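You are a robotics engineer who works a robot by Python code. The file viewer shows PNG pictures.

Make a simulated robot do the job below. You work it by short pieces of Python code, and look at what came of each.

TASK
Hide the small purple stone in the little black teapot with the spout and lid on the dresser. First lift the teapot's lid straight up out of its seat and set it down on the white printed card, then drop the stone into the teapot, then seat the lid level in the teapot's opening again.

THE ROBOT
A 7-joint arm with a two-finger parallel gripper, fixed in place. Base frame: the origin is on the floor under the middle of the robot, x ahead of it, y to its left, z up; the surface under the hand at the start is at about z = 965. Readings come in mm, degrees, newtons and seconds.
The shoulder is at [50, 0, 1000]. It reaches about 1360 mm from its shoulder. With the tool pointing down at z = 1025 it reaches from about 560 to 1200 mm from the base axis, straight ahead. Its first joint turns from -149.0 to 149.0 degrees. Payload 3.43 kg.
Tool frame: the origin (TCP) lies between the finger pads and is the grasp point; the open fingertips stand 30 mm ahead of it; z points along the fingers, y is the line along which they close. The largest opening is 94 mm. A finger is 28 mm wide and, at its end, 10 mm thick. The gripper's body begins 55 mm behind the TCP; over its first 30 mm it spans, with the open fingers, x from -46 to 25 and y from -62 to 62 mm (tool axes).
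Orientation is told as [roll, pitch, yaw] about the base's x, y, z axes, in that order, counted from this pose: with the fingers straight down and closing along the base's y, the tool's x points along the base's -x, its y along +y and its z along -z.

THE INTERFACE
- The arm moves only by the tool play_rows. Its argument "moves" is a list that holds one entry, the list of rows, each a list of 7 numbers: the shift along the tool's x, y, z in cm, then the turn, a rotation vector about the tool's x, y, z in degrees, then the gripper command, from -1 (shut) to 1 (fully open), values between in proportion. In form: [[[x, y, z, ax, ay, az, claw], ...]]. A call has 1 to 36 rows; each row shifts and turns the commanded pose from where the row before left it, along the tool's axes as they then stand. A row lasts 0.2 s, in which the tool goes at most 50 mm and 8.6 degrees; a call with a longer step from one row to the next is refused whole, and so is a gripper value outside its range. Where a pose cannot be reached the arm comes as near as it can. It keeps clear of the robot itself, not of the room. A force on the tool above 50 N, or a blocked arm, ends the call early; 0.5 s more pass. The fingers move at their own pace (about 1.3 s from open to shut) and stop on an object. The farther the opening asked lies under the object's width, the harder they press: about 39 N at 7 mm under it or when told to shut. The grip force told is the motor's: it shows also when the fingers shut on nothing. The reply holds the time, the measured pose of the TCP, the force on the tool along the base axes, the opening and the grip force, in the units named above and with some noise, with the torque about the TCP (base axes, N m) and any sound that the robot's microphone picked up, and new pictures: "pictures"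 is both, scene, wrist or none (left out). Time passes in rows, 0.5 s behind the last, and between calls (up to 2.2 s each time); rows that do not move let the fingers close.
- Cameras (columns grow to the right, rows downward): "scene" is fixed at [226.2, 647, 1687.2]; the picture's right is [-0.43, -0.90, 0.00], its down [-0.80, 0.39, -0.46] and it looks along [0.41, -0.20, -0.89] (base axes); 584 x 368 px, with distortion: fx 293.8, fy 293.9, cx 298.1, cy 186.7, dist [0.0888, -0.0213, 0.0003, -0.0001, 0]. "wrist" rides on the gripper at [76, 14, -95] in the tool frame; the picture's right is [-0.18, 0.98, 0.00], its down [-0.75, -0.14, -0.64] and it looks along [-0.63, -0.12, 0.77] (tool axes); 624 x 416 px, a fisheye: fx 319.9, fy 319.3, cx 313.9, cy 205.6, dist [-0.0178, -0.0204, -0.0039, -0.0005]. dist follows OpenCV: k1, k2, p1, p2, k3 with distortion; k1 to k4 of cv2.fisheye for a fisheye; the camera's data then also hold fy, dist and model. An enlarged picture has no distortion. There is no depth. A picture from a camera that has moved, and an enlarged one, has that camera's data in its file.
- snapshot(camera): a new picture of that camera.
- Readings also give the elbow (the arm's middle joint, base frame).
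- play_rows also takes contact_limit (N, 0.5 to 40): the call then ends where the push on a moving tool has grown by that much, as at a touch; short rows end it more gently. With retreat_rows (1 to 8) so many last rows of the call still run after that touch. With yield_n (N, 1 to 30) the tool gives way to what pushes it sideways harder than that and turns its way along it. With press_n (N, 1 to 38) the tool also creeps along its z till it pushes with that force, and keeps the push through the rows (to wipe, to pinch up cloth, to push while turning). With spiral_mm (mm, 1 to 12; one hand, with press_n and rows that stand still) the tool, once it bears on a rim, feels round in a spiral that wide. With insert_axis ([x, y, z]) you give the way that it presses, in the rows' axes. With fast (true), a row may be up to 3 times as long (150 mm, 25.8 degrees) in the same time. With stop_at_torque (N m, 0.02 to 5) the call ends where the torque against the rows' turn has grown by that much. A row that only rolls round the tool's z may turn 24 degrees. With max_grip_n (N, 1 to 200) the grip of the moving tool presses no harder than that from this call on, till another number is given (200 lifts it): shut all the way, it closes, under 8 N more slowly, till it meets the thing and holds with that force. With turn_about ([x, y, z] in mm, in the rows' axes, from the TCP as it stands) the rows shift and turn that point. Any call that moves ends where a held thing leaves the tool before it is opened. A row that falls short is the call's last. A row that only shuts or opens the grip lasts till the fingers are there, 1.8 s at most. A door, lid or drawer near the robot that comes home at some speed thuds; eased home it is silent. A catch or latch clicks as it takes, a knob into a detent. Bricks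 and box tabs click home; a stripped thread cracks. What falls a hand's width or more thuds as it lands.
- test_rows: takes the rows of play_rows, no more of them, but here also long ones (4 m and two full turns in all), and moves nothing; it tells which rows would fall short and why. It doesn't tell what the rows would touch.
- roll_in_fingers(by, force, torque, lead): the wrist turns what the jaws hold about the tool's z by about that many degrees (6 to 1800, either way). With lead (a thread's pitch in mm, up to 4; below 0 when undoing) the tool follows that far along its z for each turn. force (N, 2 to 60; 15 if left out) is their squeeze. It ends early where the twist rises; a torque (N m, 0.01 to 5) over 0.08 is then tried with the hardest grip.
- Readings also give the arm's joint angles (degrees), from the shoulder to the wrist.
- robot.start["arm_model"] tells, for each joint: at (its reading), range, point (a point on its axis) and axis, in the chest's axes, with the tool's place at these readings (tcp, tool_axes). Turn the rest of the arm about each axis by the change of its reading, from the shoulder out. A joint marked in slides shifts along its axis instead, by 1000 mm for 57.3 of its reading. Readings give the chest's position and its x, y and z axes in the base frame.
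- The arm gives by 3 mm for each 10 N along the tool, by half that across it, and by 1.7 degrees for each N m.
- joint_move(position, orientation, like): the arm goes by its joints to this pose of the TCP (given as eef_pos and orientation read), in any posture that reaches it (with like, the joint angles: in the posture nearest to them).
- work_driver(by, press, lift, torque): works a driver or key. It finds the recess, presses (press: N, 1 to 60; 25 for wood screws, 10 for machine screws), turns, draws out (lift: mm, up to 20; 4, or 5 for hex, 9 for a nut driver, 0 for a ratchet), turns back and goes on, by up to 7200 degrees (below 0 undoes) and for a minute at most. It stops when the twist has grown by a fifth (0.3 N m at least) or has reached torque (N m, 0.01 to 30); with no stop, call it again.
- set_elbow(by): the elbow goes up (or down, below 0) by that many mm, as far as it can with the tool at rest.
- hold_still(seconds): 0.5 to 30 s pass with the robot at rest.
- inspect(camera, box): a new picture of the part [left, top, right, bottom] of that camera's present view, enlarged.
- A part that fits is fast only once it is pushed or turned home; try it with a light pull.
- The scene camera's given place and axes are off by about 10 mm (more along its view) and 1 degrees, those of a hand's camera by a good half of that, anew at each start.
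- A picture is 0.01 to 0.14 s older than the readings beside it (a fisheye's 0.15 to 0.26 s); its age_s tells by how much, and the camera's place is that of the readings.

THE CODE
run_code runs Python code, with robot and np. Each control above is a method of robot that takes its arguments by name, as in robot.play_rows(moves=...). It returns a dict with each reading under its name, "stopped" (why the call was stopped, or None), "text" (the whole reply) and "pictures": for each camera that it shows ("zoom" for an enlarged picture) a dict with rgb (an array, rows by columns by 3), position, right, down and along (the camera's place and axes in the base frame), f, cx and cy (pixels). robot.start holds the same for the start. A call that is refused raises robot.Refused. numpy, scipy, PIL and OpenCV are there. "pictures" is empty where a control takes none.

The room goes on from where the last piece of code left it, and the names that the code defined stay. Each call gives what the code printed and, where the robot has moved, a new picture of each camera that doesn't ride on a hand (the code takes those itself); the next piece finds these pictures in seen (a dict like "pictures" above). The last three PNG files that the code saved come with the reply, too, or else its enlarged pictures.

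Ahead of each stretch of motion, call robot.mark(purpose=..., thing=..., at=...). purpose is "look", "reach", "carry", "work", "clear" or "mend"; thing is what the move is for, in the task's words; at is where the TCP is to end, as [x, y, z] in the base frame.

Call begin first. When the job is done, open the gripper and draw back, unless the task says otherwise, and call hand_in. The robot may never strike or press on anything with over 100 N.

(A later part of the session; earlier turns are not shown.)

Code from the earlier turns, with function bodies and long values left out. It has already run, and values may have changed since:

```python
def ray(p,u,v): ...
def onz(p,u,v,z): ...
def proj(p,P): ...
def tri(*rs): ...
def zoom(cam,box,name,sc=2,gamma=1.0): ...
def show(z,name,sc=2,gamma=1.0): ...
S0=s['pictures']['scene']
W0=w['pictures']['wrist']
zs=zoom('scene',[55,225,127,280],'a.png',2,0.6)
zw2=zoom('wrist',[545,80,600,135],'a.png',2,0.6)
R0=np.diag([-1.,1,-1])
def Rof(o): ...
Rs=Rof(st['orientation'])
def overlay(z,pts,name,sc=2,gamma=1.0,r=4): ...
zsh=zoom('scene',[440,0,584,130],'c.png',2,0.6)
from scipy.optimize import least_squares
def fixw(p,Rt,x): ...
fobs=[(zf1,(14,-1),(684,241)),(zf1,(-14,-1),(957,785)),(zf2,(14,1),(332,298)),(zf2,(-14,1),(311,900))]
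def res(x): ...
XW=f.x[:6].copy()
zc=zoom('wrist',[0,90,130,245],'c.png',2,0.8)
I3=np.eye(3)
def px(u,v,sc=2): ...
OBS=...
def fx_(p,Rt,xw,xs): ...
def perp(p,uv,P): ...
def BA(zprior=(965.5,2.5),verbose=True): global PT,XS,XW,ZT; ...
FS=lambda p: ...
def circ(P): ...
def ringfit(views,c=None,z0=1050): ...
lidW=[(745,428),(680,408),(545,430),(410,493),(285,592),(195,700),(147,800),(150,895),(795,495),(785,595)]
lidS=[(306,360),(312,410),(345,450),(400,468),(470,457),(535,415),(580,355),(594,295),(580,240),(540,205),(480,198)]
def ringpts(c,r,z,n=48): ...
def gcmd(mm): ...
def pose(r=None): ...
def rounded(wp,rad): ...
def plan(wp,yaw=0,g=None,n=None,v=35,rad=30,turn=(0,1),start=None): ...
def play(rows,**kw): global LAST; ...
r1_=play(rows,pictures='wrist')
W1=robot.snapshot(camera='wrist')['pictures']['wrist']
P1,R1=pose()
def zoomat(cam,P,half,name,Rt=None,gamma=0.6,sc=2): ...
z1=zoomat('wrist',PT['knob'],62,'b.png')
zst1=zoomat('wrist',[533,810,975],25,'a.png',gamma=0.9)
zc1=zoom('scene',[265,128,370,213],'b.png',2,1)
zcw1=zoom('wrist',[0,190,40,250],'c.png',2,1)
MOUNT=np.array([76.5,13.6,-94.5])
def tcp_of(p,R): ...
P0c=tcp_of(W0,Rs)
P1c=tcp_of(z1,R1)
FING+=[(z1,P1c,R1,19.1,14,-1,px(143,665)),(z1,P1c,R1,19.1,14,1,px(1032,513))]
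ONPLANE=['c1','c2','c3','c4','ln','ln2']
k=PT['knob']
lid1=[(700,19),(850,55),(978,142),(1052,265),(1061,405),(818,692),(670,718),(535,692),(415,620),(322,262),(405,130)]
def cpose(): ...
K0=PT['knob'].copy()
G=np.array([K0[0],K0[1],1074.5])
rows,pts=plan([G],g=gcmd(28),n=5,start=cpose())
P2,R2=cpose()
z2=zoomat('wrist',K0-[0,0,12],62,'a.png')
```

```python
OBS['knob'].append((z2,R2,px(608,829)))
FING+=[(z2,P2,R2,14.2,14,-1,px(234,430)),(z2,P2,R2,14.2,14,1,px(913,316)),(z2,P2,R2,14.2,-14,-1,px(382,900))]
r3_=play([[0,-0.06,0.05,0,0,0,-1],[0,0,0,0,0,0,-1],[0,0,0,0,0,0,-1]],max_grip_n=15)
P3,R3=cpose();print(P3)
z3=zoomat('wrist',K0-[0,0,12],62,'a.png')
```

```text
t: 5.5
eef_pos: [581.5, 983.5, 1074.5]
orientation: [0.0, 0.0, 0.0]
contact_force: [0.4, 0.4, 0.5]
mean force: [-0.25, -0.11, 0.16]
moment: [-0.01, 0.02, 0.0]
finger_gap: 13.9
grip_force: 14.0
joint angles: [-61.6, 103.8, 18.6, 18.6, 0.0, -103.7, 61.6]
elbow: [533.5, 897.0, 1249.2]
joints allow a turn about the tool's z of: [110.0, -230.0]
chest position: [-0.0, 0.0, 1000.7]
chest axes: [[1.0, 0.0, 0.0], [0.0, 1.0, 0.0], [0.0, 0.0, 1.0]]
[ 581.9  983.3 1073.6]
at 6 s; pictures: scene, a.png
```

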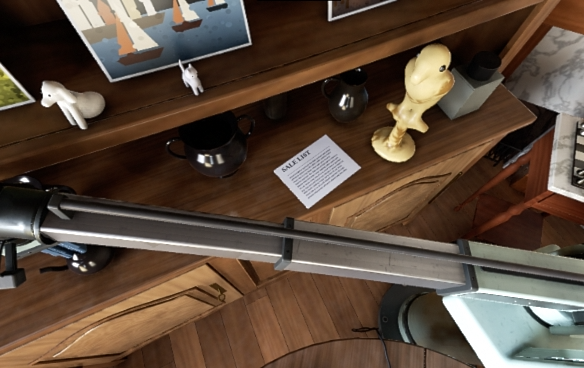

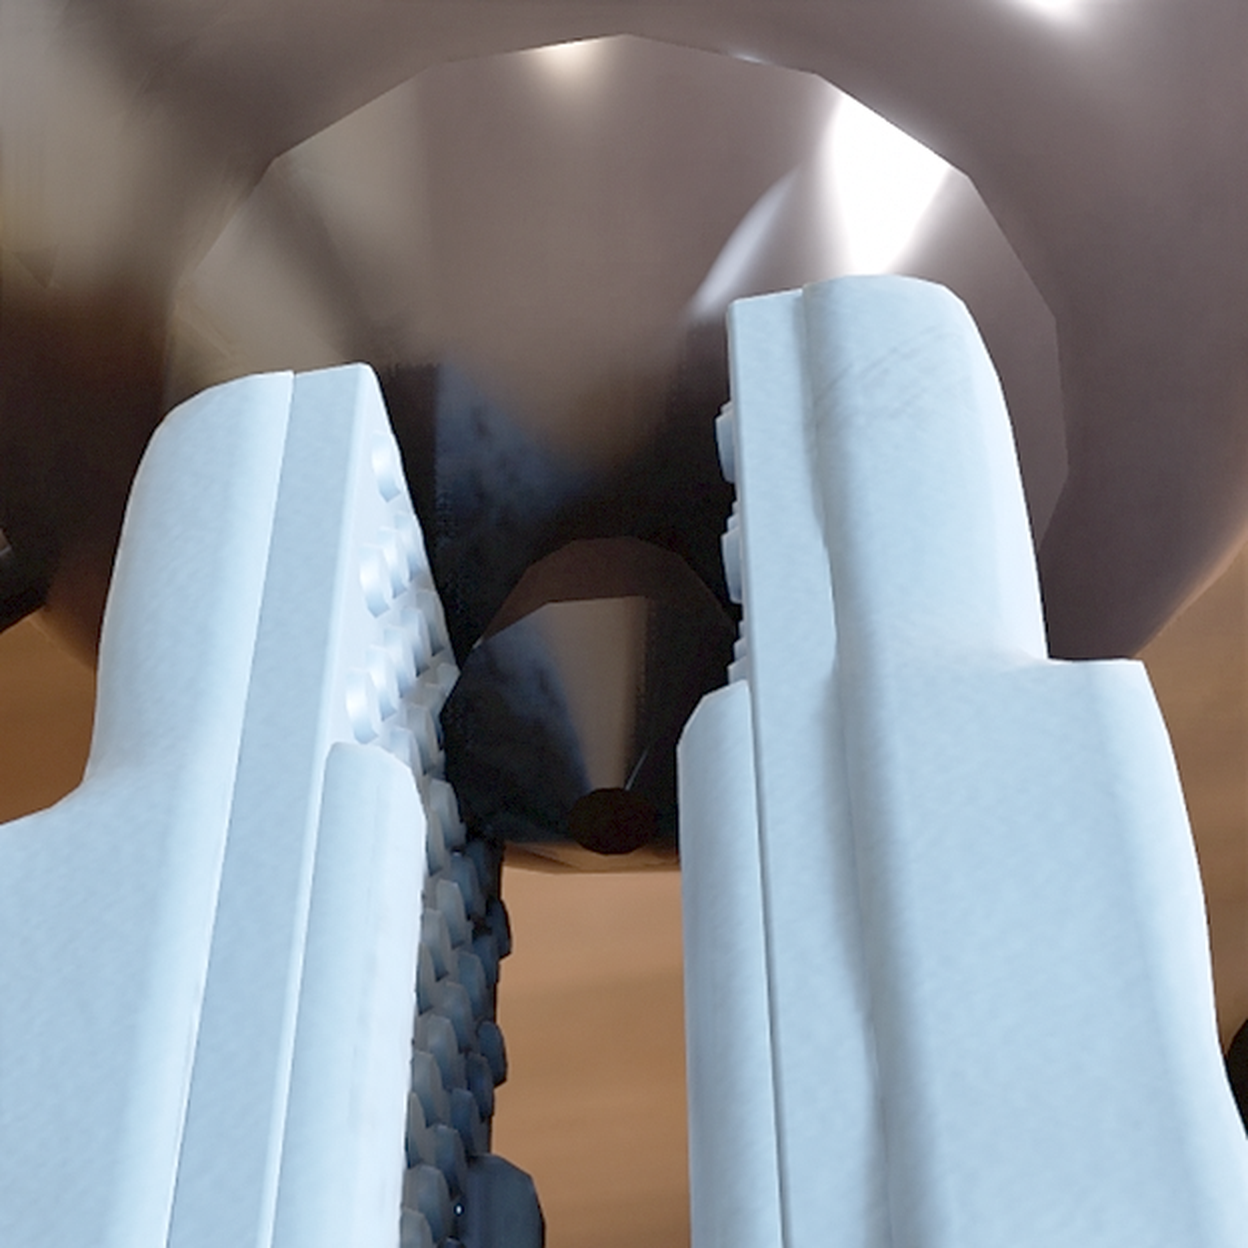

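```python
SEAT=np.array([581.8,983.4,1074.3])
robot.mark(purpose='carry',thing="teapot's lid",at=(SEAT+[0,0,50]).tolist())
rows=[[0,0,-d/10,0,0,0,-1] for d in (2,4,6,9,12,11,6)]
r4_=play(rows,pictures='wrist')
CMD=SEAT+[0,0,50]
P4,R4=cpose();print(P4)
show(r4_['pictures']['wrist'],'a.png',2,0.7)
z4=zoomat('wrist',[582,983.4,1045],75,'b.png')
zs4=zoomat('scene',[582,983.4,1055],40,'c.png')
```

```text
t: 7.3
eef_pos: [581.2, 982.5, 1124.2]
orientation: [0.0, 0.0, 0.0]
contact_force: [-0.9, -0.1, 0.1]
moment: [-0.03, 0.0, 0.01]
finger_gap: 13.8
grip_force: 13.3
joint angles: [-61.6, 106.2, 19.0, 19.0, 0.0, -106.2, 61.6]
elbow: [536.1, 895.8, 1298.5]
joints allow a turn about the tool's z of: [110.0, -230.0]
chest position: [-0.0, 0.0, 1000.7]
chest axes: [[1.0, 0.0, 0.0], [0.0, 1.0, 0.0], [0.0, 0.0, 1.0]]
[ 580.9  982.  1124.5]
at 7 s; pictures: scene, a.png, b.png, c.png
```

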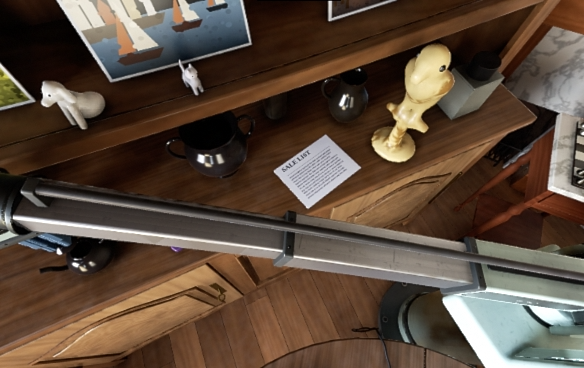

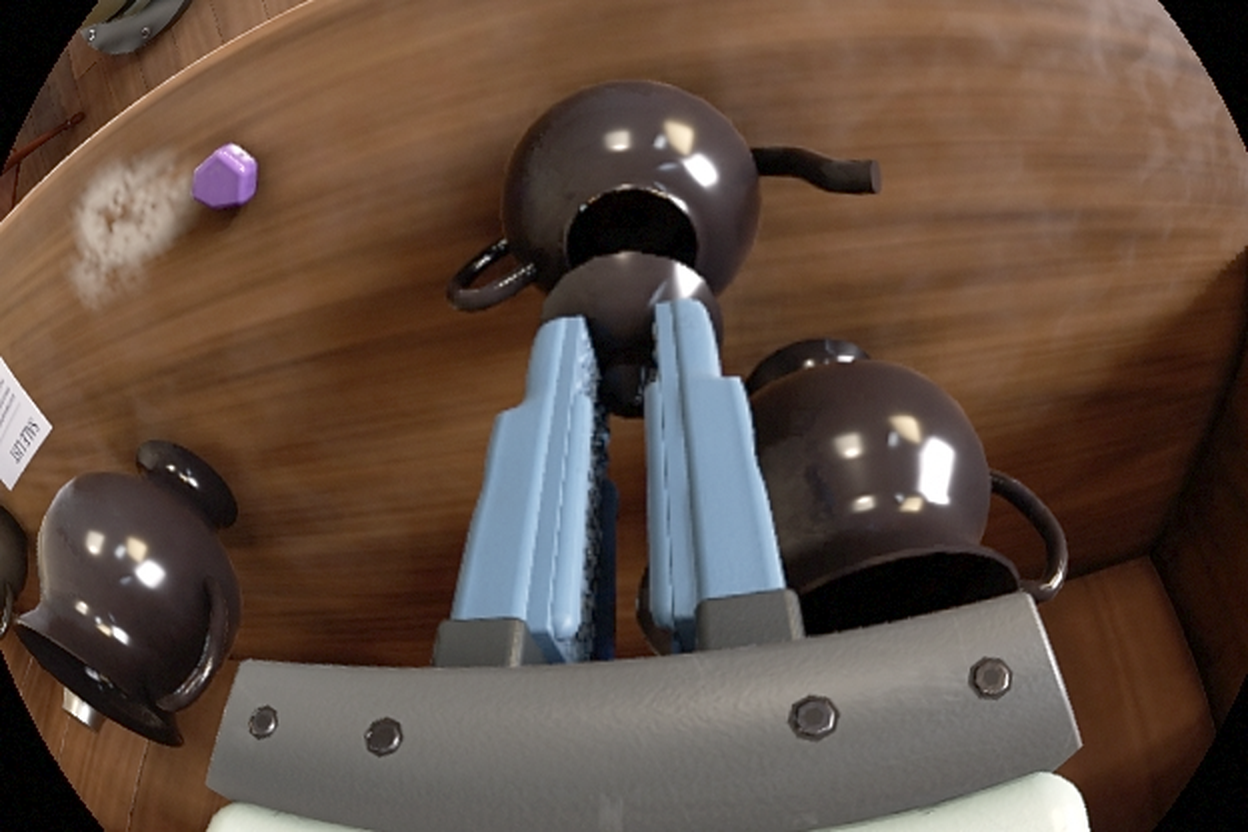

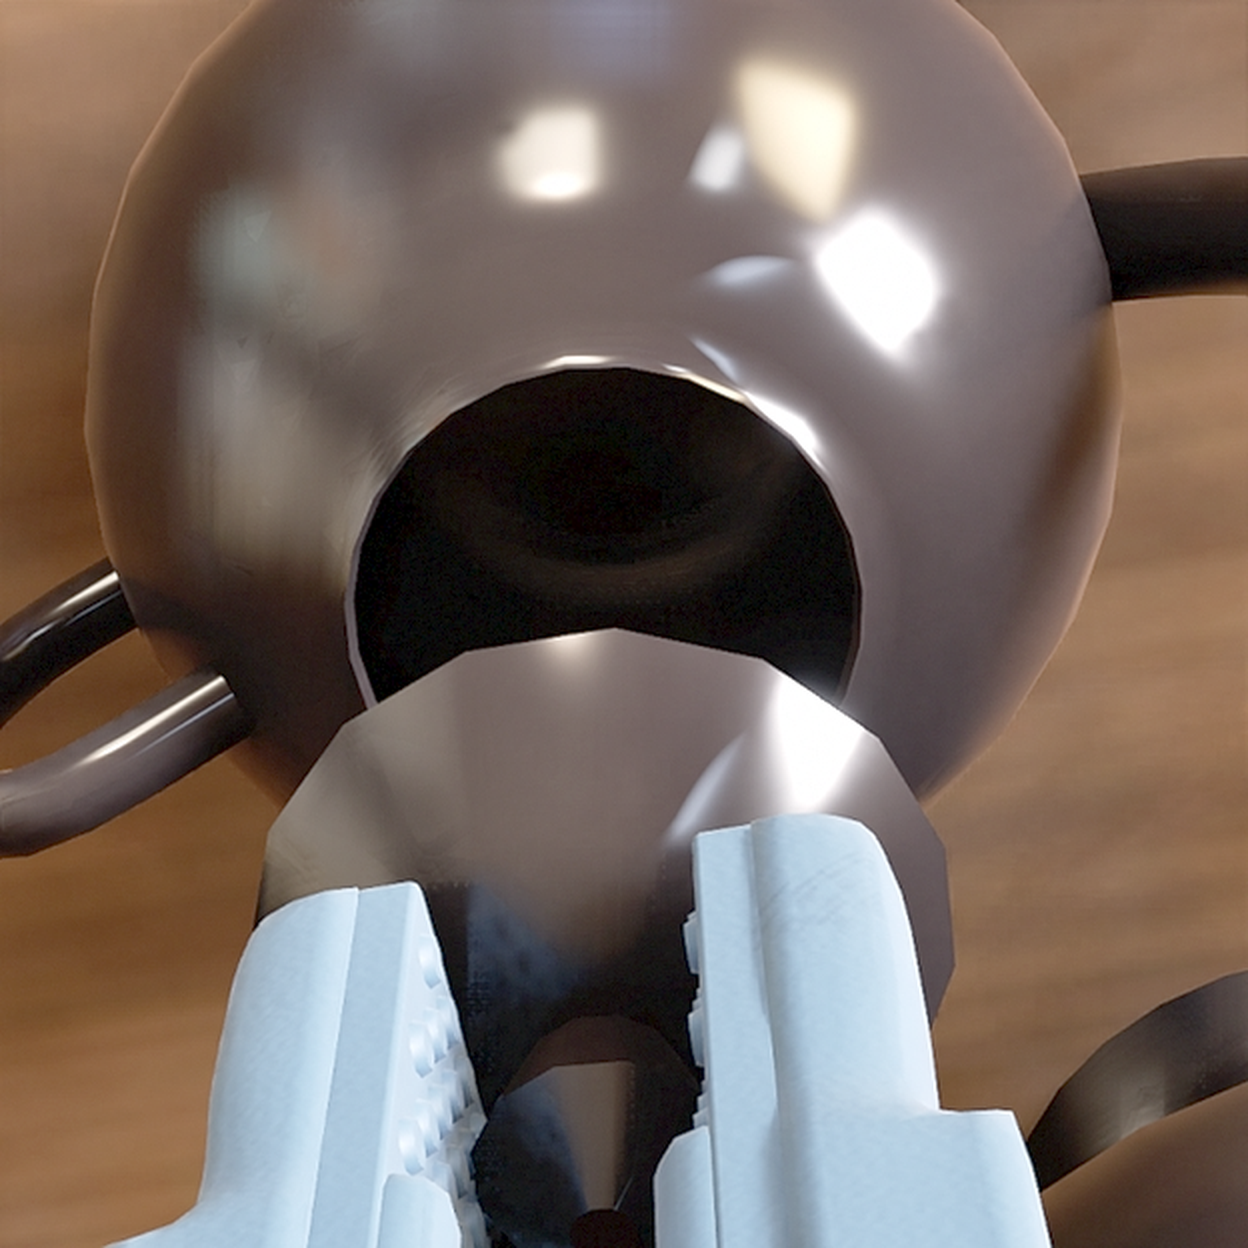

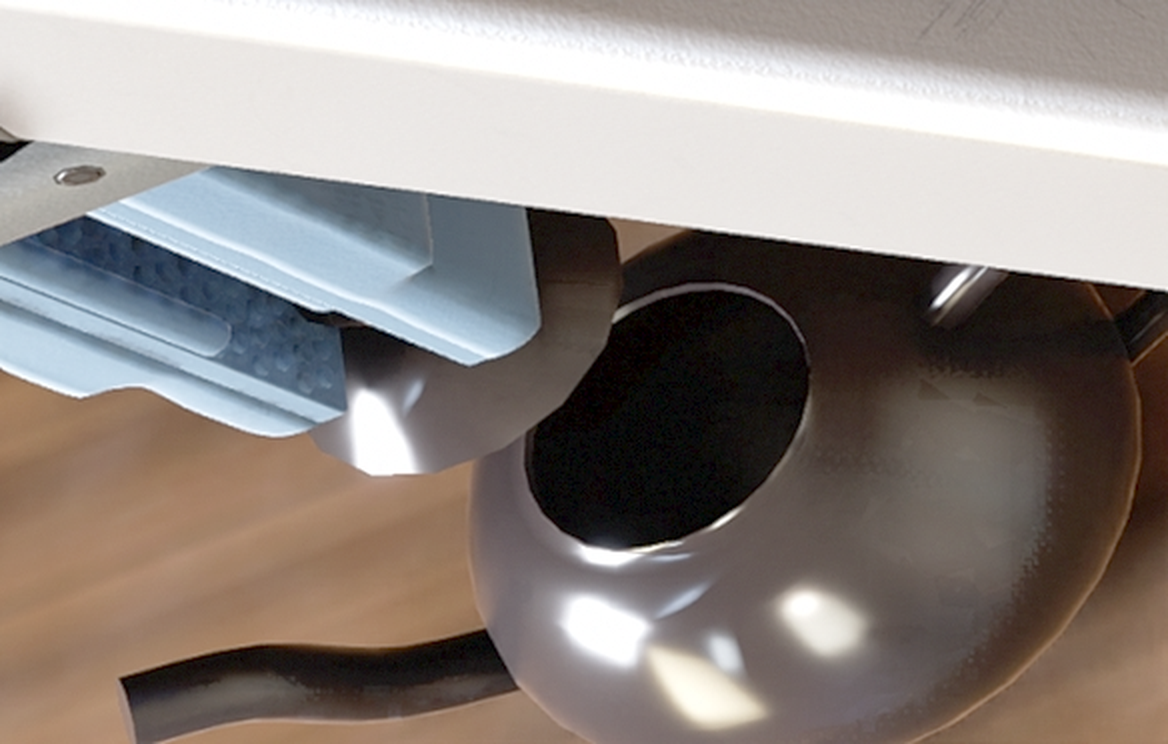

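```python
opW=[(378,698),(360,650),(355,598),(364,550),(385,492),(412,450),(452,413),(505,385),(565,369),(625,367),(688,379),(745,403),(795,442),(830,488),(853,540),(861,595),(858,650),(843,698)]
opS=[(620,320),(660,298),(715,290),(760,300),(792,325),(807,365),(803,410),(780,460),(740,505),(690,535),(635,549),(585,543),(550,518),(529,475),(530,440)]
print(ringfit([(fixw(z4,R4,XW),opW),(FS(zs4),opS)]),ringfit([(fixw(z4,R4,XW),opW)],np.array([582.3,983.6])),ringfit([(FS(zs4),opS)],K0))
a=onz(FS(zsh),290/2,215/2,965);b=onz(FS(zsh),420/2,355/2,965)
o,d=ray(FS(zsh),820/2,38/2);n=np.cross(b-a,[0,0,1]);E=o+((a-o)@n)/(d@n)*d;print('shelf',E,[onz(FS(S0),a_[0]/3,a_[1]/3,E[2]) for a_ in [(0,540),(700,328)]])
CARD=np.array([570,415,1032.])
rows,pts=plan([[552,720,1112],[570,415,1075],CARD],g=-1,v=38,rad=[200,60],start=(CMD,R0))
print(pts)
robot.mark(purpose='carry',thing="teapot's lid",at=[570,415,1012])
r5_=play(rows,pictures='wrist');CMD=CARD.copy()
P5,R5=cpose();print(P5)
show(r5_['pictures']['wrist'],'a.png',2,0.9)
z5=zoomat('wrist',P5-[0,0,40],75,'b.png',gamma=0.8)
zs5=zoomat('scene',P5-[0,0,40],30,'c.png',gamma=0.8)
```

```text
(array([  19.8, 1035.3,  581.1,  982.4]), np.float64(0.16141645036841065)) (array([  20.2, 1033.6]), np.float64(1.0622417512019633)) (array([  19.8, 1031.9]), np.float64(0.1825391078079717))
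shelf [ 659.4 -231.2 1213.4] [array([ 665.8,  991.1, 1213.4]), array([ 661.8,  580.5, 1213.4])]
[[ 581.2  977.9 1124. ]
 [ 579.3  961.6 1123.3]
 [ 576.2  934.3 1122. ]
 [ 572.   896.2 1120.2]
 [ 568.3  858.  1118.2]
 [ 565.   819.7 1115.9]
 [ 562.4  781.4 1113.4]
 [ 560.4  743.1 1110.6]
 [ 559.   704.8 1107.5]
 [ 558.5  666.5 1104.1]
 [ 558.7  628.3 1100.3]
 [ 559.9  590.1 1096.2]
 [ 561.9  552.  1091.6]
 [ 564.2  513.9 1087. ]
 [ 566.4  475.8 1082.4]
 [ 568.6  439.  1072.1]
 [ 569.7  419.7 1053.3]
 [ 570.   415.3 1037.5]
 [ 570.   415.  1032. ]]
t: 11.5
eef_pos: [568.0, 414.1, 1031.1]
orientation: [0.0, 0.0, 0.0]
contact_force: [-0.1, 0.6, 0.2]
moment: [-0.01, 0.0, -0.01]
finger_gap: 13.8
grip_force: 13.6
joint angles: [-38.6, 109.2, 5.8, 5.8, 0.0, -109.2, 38.6]
elbow: [496.7, 354.7, 1198.0]
joints allow a turn about the tool's z of: [130.0, -210.0]
chest position: [-0.0, 0.0, 1000.7]
chest axes: [[1.0, 0.0, 0.0], [0.0, 1.0, 0.0], [0.0, 0.0, 1.0]]
[ 570.3  412.8 1030.8]
at 12 s; pictures: scene, a.png, b.png, c.png
```

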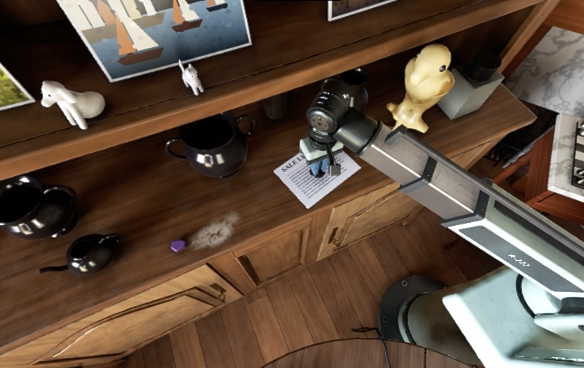

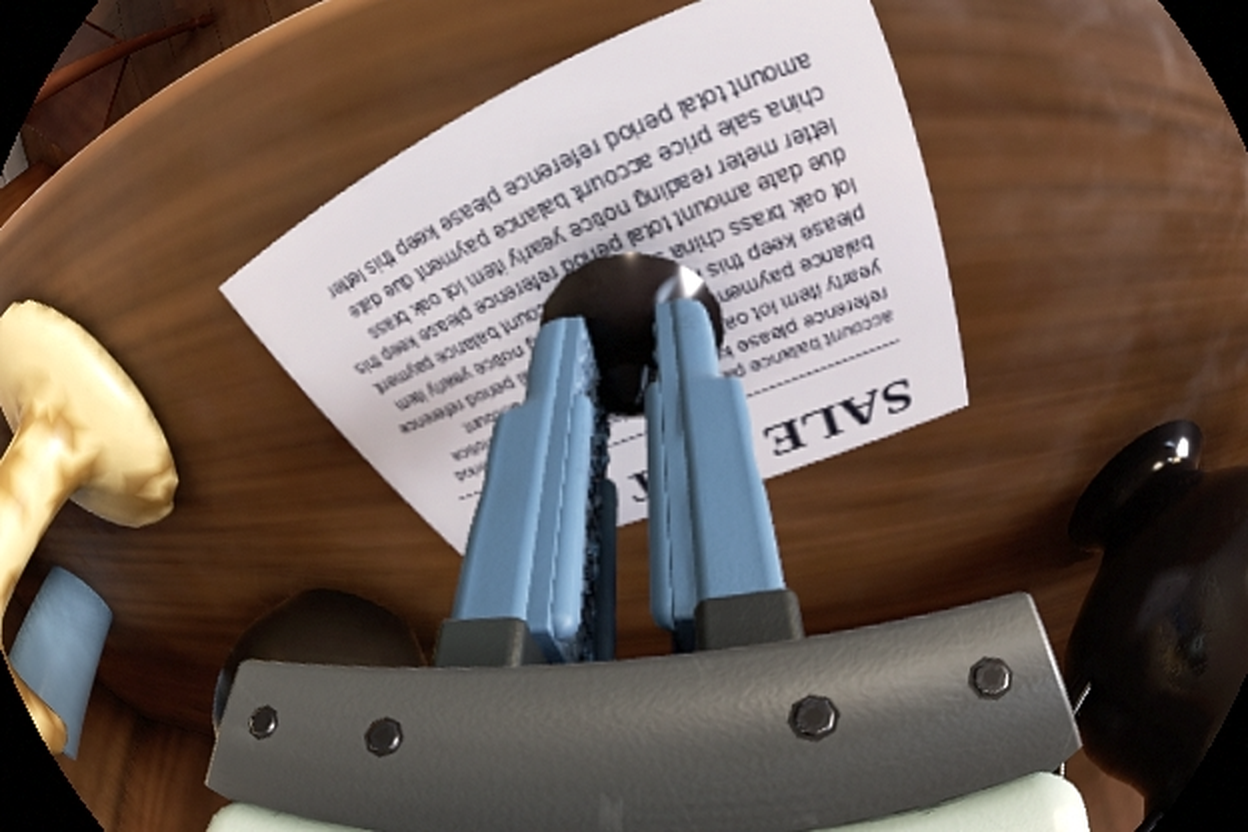

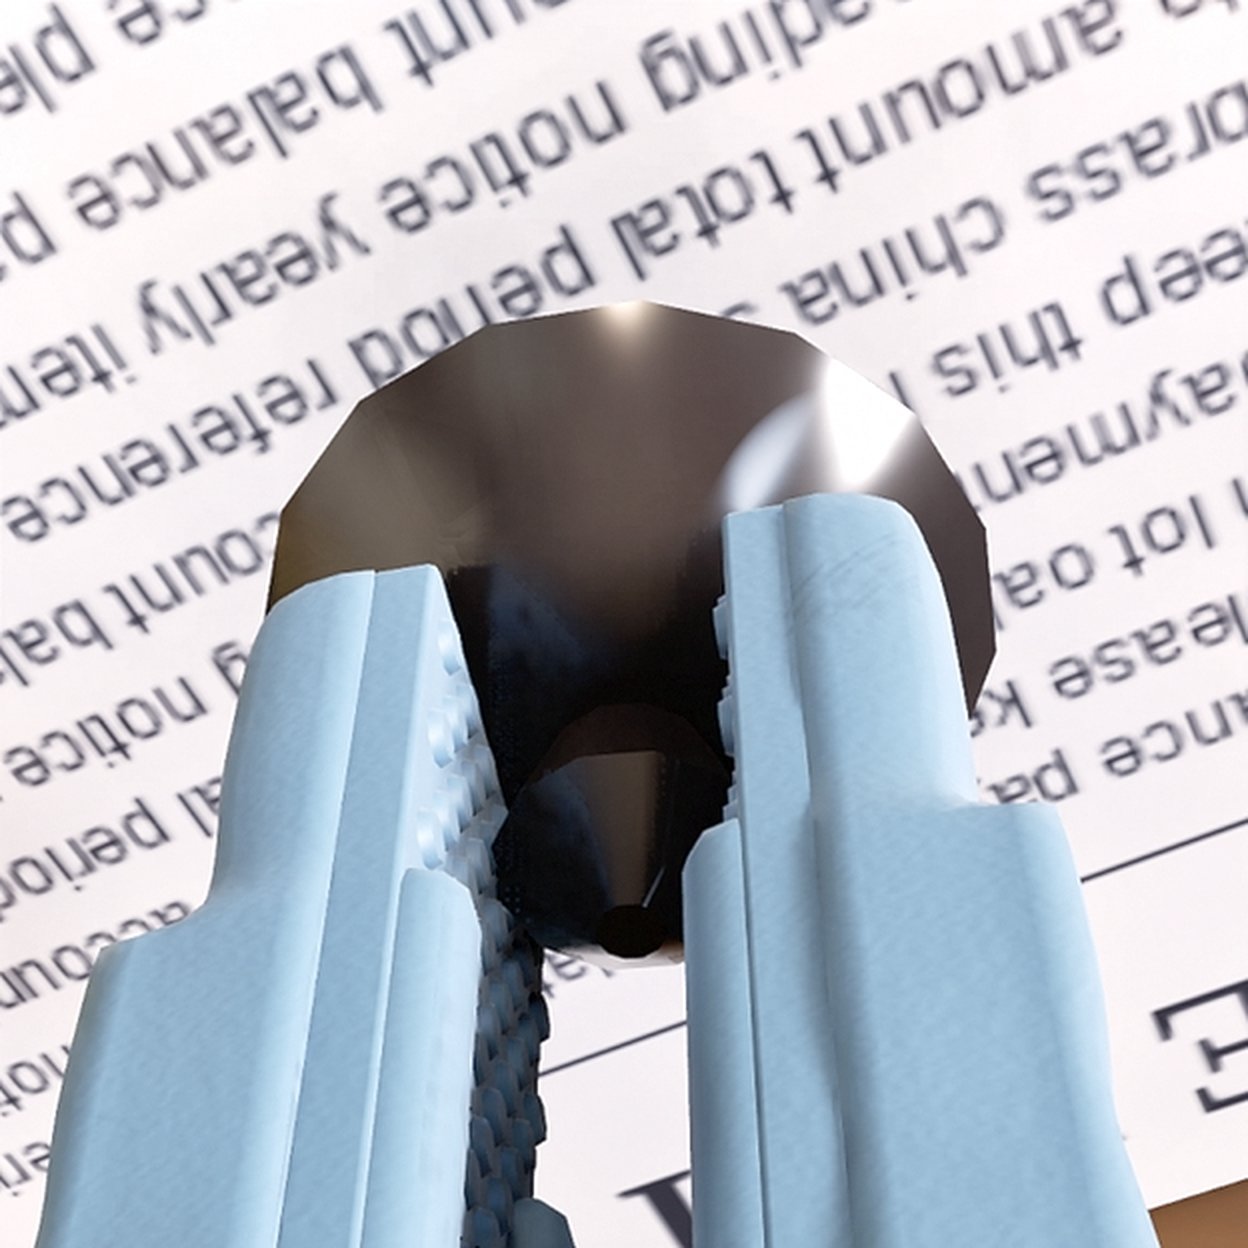

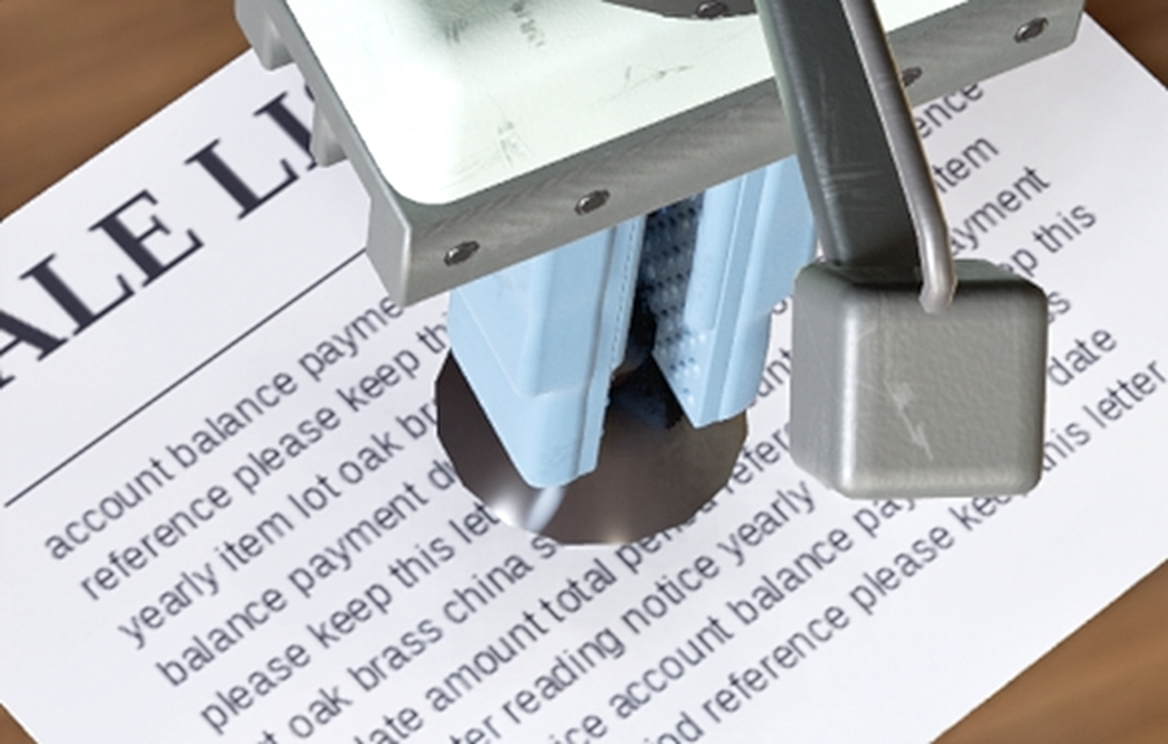

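```python
zc5a=zoomat('wrist',PT['c2'],20,'x.png',gamma=1); zc5b=zoomat('wrist',(PT['c3']+PT['ln2'])/2,35,'y.png',gamma=1)
rows=[[0,0,d/10,0,0,0,-1] for d in [3,3,2.5,2]+[1.2]*13]
r6_=play(rows,contact_limit=2)
P6,R6=cpose();print(P6)
z6=zoomat('wrist',P6-[0,0,40],75,'b.png',gamma=0.8)
```

```text
t: 14.8
eef_pos: [568.2, 414.8, 1012.3]
orientation: [0.0, 0.0, 0.0]
contact_force: [-0.2, 0.0, 0.6]
moment: [-0.04, 0.0, -0.01]
finger_gap: 13.8
grip_force: 14.3
joint angles: [-38.6, 107.7, 5.7, 5.7, 0.0, -107.7, 38.6]
elbow: [494.6, 358.1, 1181.1]
joints allow a turn about the tool's z of: [130.0, -210.0]
chest position: [-0.0, 0.0, 1000.7]
chest axes: [[1.0, 0.0, 0.0], [0.0, 1.0, 0.0], [0.0, 0.0, 1.0]]
stopped in row 14: the force on the tool changed by as much as was asked; the commanded pose now lies on the row's line, as far along as the tool got
[ 568.4  415.1 1012.6]
at 15 s; pictures: scene, x.png, y.png, b.png
```

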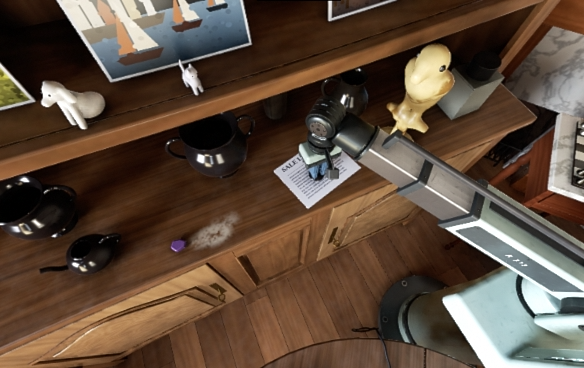

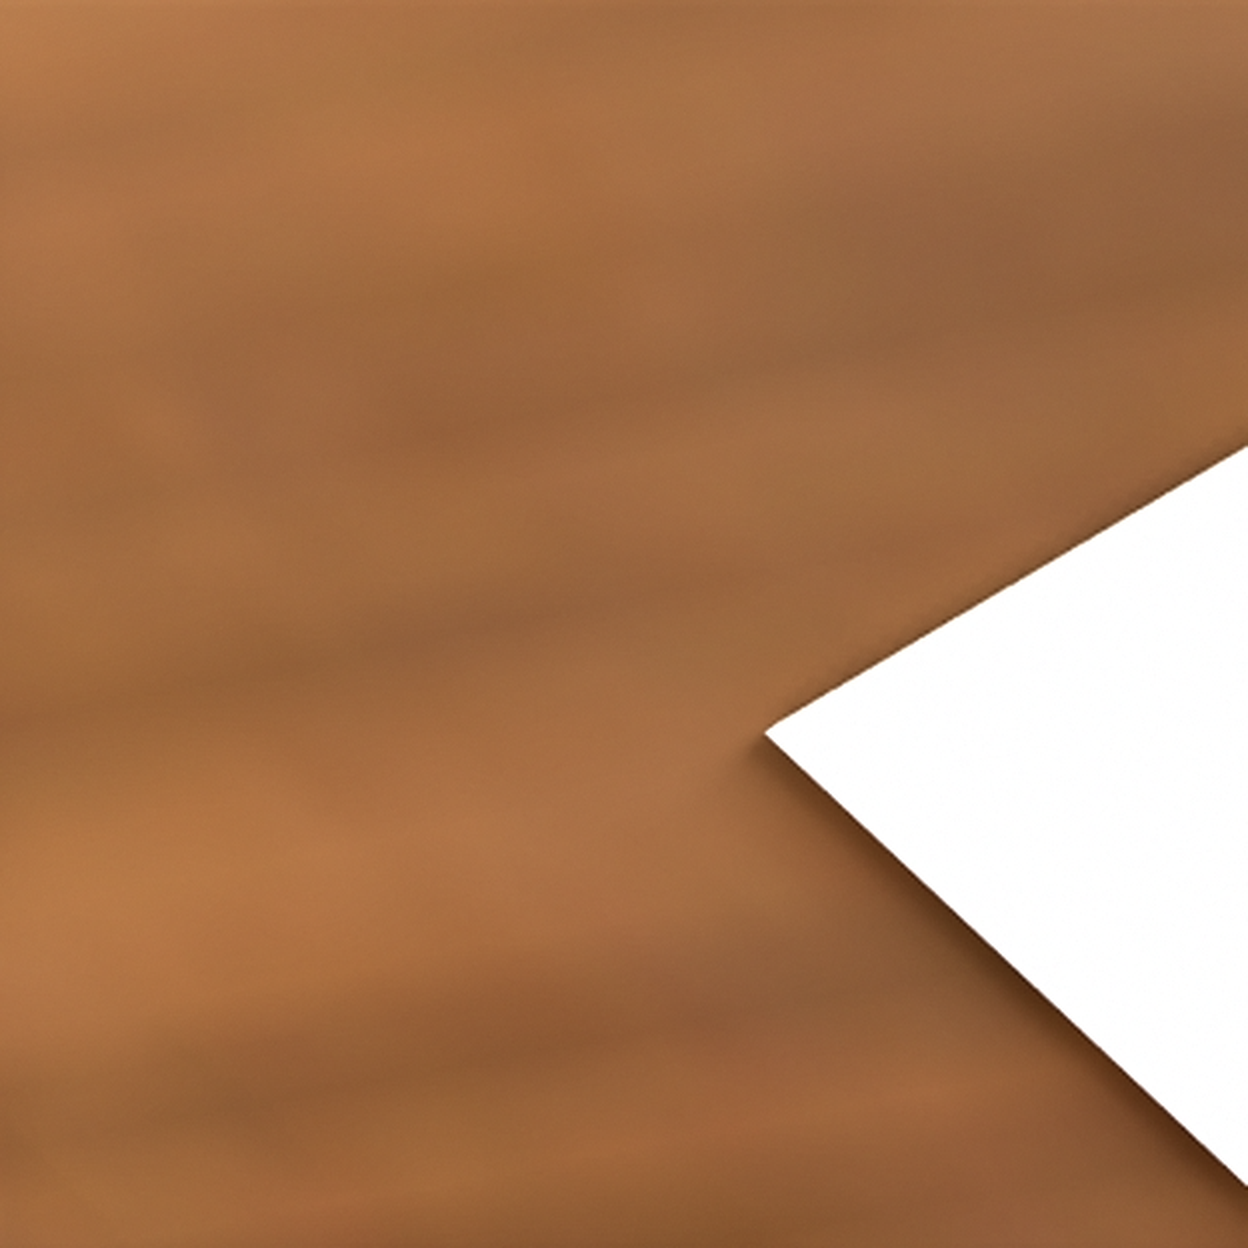

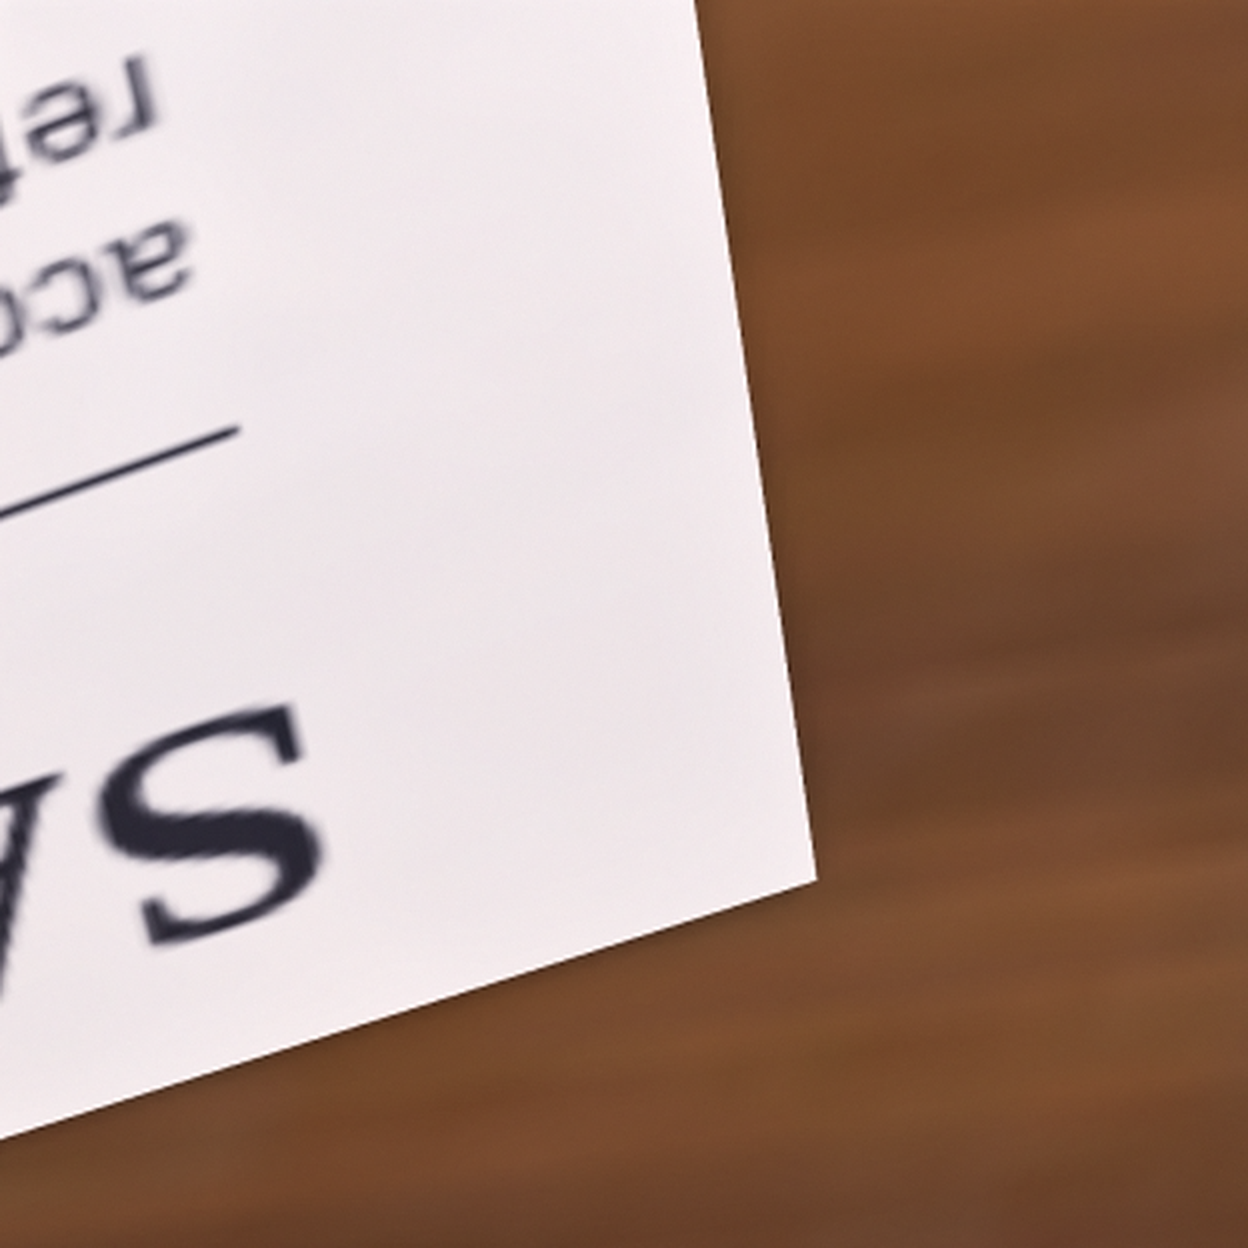

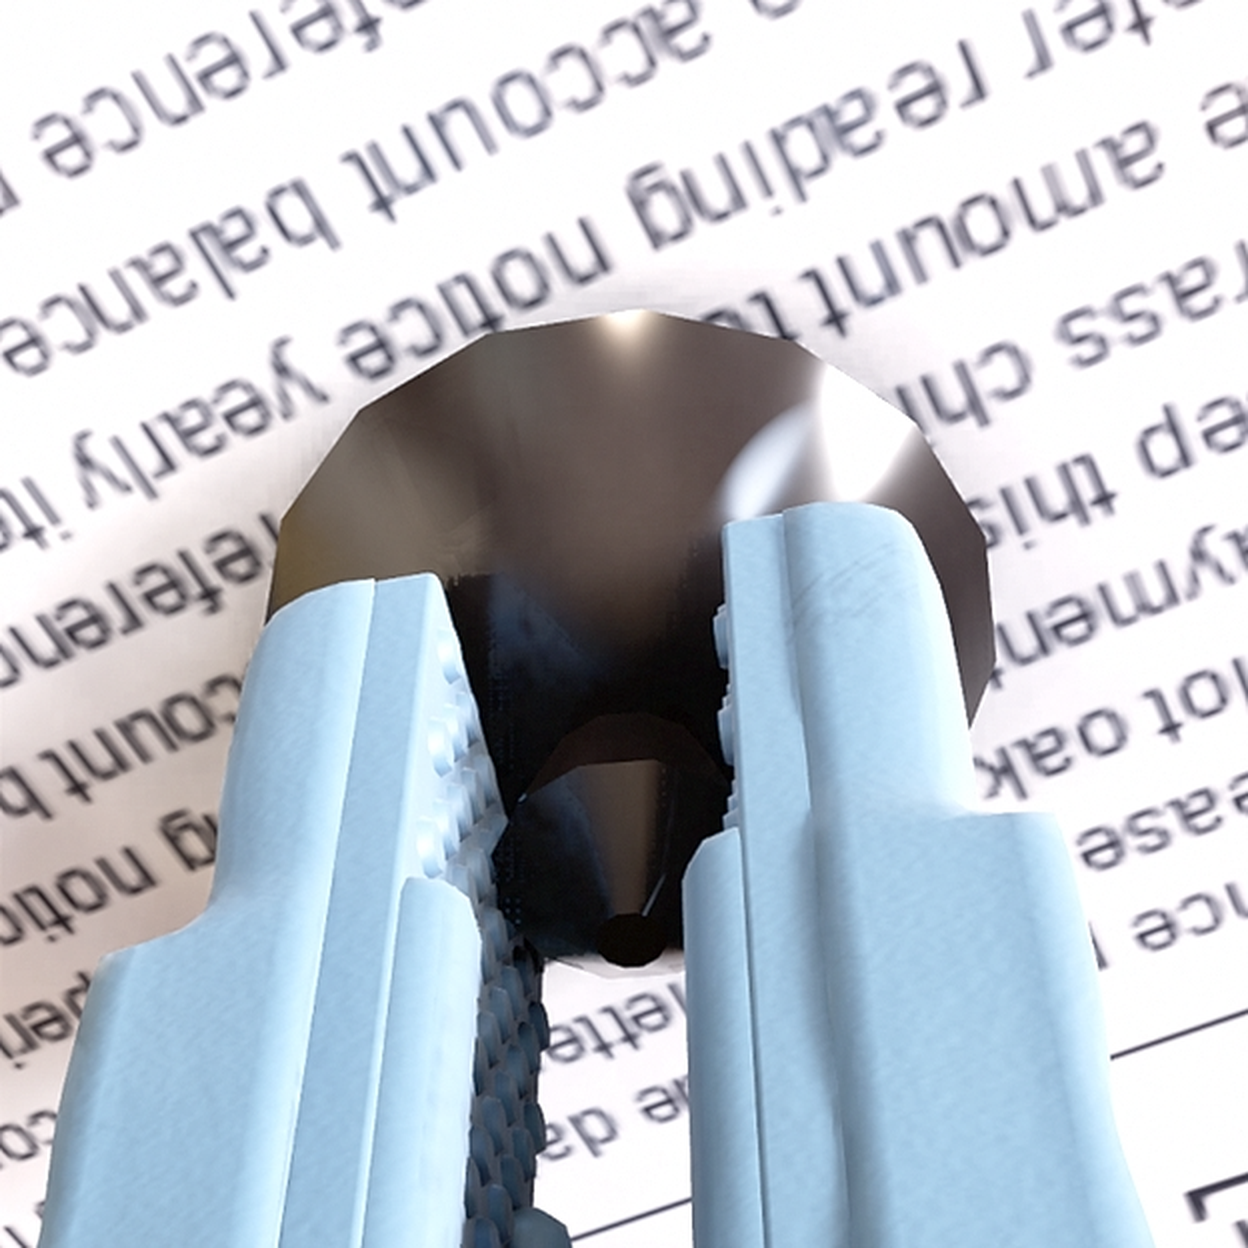

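```python
OBS['c2'].append((zc5a,R5,px(764,733)));OBS['c3'].append((zc5b,R5,px(817,880)));OBS['ln2'].append((zc5b,R5,px(240,429)))
key=lambda p:tuple(np.round(p['position'],1))
# best estimates of the TCP at each wrist view
BEST={key(W0):[568.9,775.1,1137.3],key(z1):[580.6,982.2,1108.1],key(z2):[582.1,984.1,1075.0],key(z3):SEAT,key(z4):[581.1,982.3,1124.2],key(z5):[568.9,414.2,1031.3],key(z6):[568.7,414.4,1012.4]}
def best(p,Rt):
    if Rt is None or key(p) not in BEST: return p
    q=dict(p);q['position']=np.array(BEST[key(p)])+Rt@MOUNT;return q
SF=[(zs5,np.array(BEST[key(z5)]),R5,6.9,14,1,px(596,470)),(zs5,np.array(BEST[key(z5)]),R5,6.9,14,-1,px(695,429)),(zs4,np.array(BEST[key(z4)]),R4,6.9,14,-1,px(473,367)),(zs4,np.array(BEST[key(z4)]),R4,6.9,14,1,px(347,412))]
def BA():
    global XW,XS,PT,ZT
    names=list(OBS); keys=sorted({key(p) for n in names for p,Rt,_ in OBS[n] if Rt is not None}); nk=len(keys)
    init=[tri(*[ray(p,*uv) for p,_,uv in OBS[n]])[0] for n in names]
    def cam(p,Rt,x):
        if Rt is None: return fixw(p,I3,x[6:12])
        j=14+6*keys.index(key(p)); return fixw(best(p,Rt),Rt,x[:6]+x[j:j+6])
    def res(x):
        xw,xs,g,zt=x[:6],x[6:12],x[12],x[13]; P=x[14+6*nk:].reshape(-1,3); r=[]
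        for n,Q in zip(names,P):
            for p,Rt,uv in OBS[n]:
                dist=np.linalg.norm(Q-p['position'])
                r+=list(perp(cam(p,Rt,x),uv,Q)/(0.35 if Rt is None else np.hypot(0.15,dist*0.0006)))
            if n in ONPLANE: r.append((Q[2]-zt)/0.2)
        for z,Pp,Rt,h,tx,sg,uv in FING: r+=list(perp(fixw(z,Rt,xw),uv,Pp+Rt@np.array([tx,sg*(h+g),30]))/0.4)
        for z,Pp,Rt,h,tx,sg,uv in SF: r+=list(perp(fixw(z,I3,xs),uv,Pp+Rt@np.array([tx,sg*(h+g),30]))/0.7)
        return np.r_[r,xw[:3]/5,xw[3:]/0.5,xs[:3]/8,xs[3:]/0.8,(g-.7)/0.8,(zt-965.5)/2.5,(x[14:14+6*nk].reshape(-1,6)/[.4,.4,.4,.05,.05,.05]).ravel()]
    f=least_squares(res,np.r_[XW,XS,1,965,np.zeros(6*nk),np.ravel(init)])
    XW,XS,ZT=f.x[:6],f.x[6:12],f.x[13]; PT=dict(zip(names,f.x[14+6*nk:].reshape(-1,3)))
    sd=np.sqrt(np.diag(np.linalg.inv(f.jac.T@f.jac)))
    print('XW',np.round(XW,2).tolist(),'sd',np.round(sd[:6],2).tolist());print('XS',np.round(XS,2).tolist(),'g',f.x[12],'zt',ZT,sd[13],'cost',f.cost)
    print(np.round(f.x[14:14+6*nk].reshape(-1,6),2).tolist())
    for i,n in enumerate(names): print(n,PT[n],sd[14+6*nk+3*i:17+6*nk+3*i],[round(float(np.linalg.norm(perp(cam(p,Rt,f.x),uv,PT[n]))),2) for p,Rt,uv in OBS[n]])
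BA()
FW=lambda p,Rt:fixw(best(p,Rt),Rt,XW)
print('opening',ringfit([(FW(z4,R4),opW),(FS(zs4),opS)]),ringfit([(FW(z4,R4),opW)],PT['knob']),ringfit([(FS(zs4),opS)],PT['knob']))
print('lid',ringfit([(FW(z1,R1),lid1),(FW(zw2,Rs),lidW),(FS(zs),lidS)]))
zs6=zoomat('scene',[582,983.4,1020],36,'a.png')
zs6b=zoomat('scene',[530,810,972],16,'b.png',gamma=0.9)
```

```text
XW [5.05, 1.7, 8.15, 0.19, 0.1, 0.37] sd [0.5, 0.24, 0.62, 0.06, 0.16, 0.06]
XS [4.12, -2.84, 2.98, -0.85, 0.69, 0.85] g 0.8812156656529153 zt 964.9225001363722 0.7692864492207107 cost 26.016679378994823
[[-0.21, -0.3, 0.6, 0.02, 0.01, -0.01], [-0.23, -0.09, -0.37, -0.02, -0.03, 0.04], [0.31, -0.3, -0.39, 0.02, 0.01, -0.01], [0.03, 0.49, 0.1, -0.01, 0.0, -0.01]]
c1 [684.5 326.5 965. ] [0.8 0.8 0.8] [0.46, 0.09, 0.52, 0.09]
c2 [539.2 287.5 964.9] [0.6 0.7 0.8] [0.32, 0.14, 0.11, 0.16]
ln [642.7 335.7 965. ] [0.7 0.7 0.8] [0.19, 0.28, 0.1]
knob [ 582.4  983.8 1058.7] [0.5 0.3 0.7] [0.56, 0.12, 0.23, 0.09]
st1 [519.2 799.7 974.7] [0.5 0.3 0.8] [0.3, 0.19, 0.34]
st2 [518.4 799.3 972.5] [0.5 0.3 0.8] [0.73, 0.12, 0.34]
st3 [541.1 802.  974.4] [0.7 0.4 1.9] [0.04, 0.01]
c3 [632.1 520.5 964.8] [0.6 0.4 0.8] [0.46, 0.11, 0.17, 0.09]
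c4 [487.  481.9 964.9] [0.5 0.5 0.8] [0.15, 0.13]
ln2 [600.9 491.1 965. ] [0.6 0.4 0.8] [0.14, 0.38, 0.42, 0.21]
opening (array([  19.8, 1033.5,  581.7,  982.7]), np.float64(0.2687004217359679)) (array([  20.1, 1033.6]), np.float64(0.9081924320790173)) (array([  19.8, 1031.5]), np.float64(0.22227313827805226))
lid (array([  22.3, 1031.4,  582.3,  984.1]), np.float64(0.38088691915990447))
at 15 s; pictures: a.png, b.png
```

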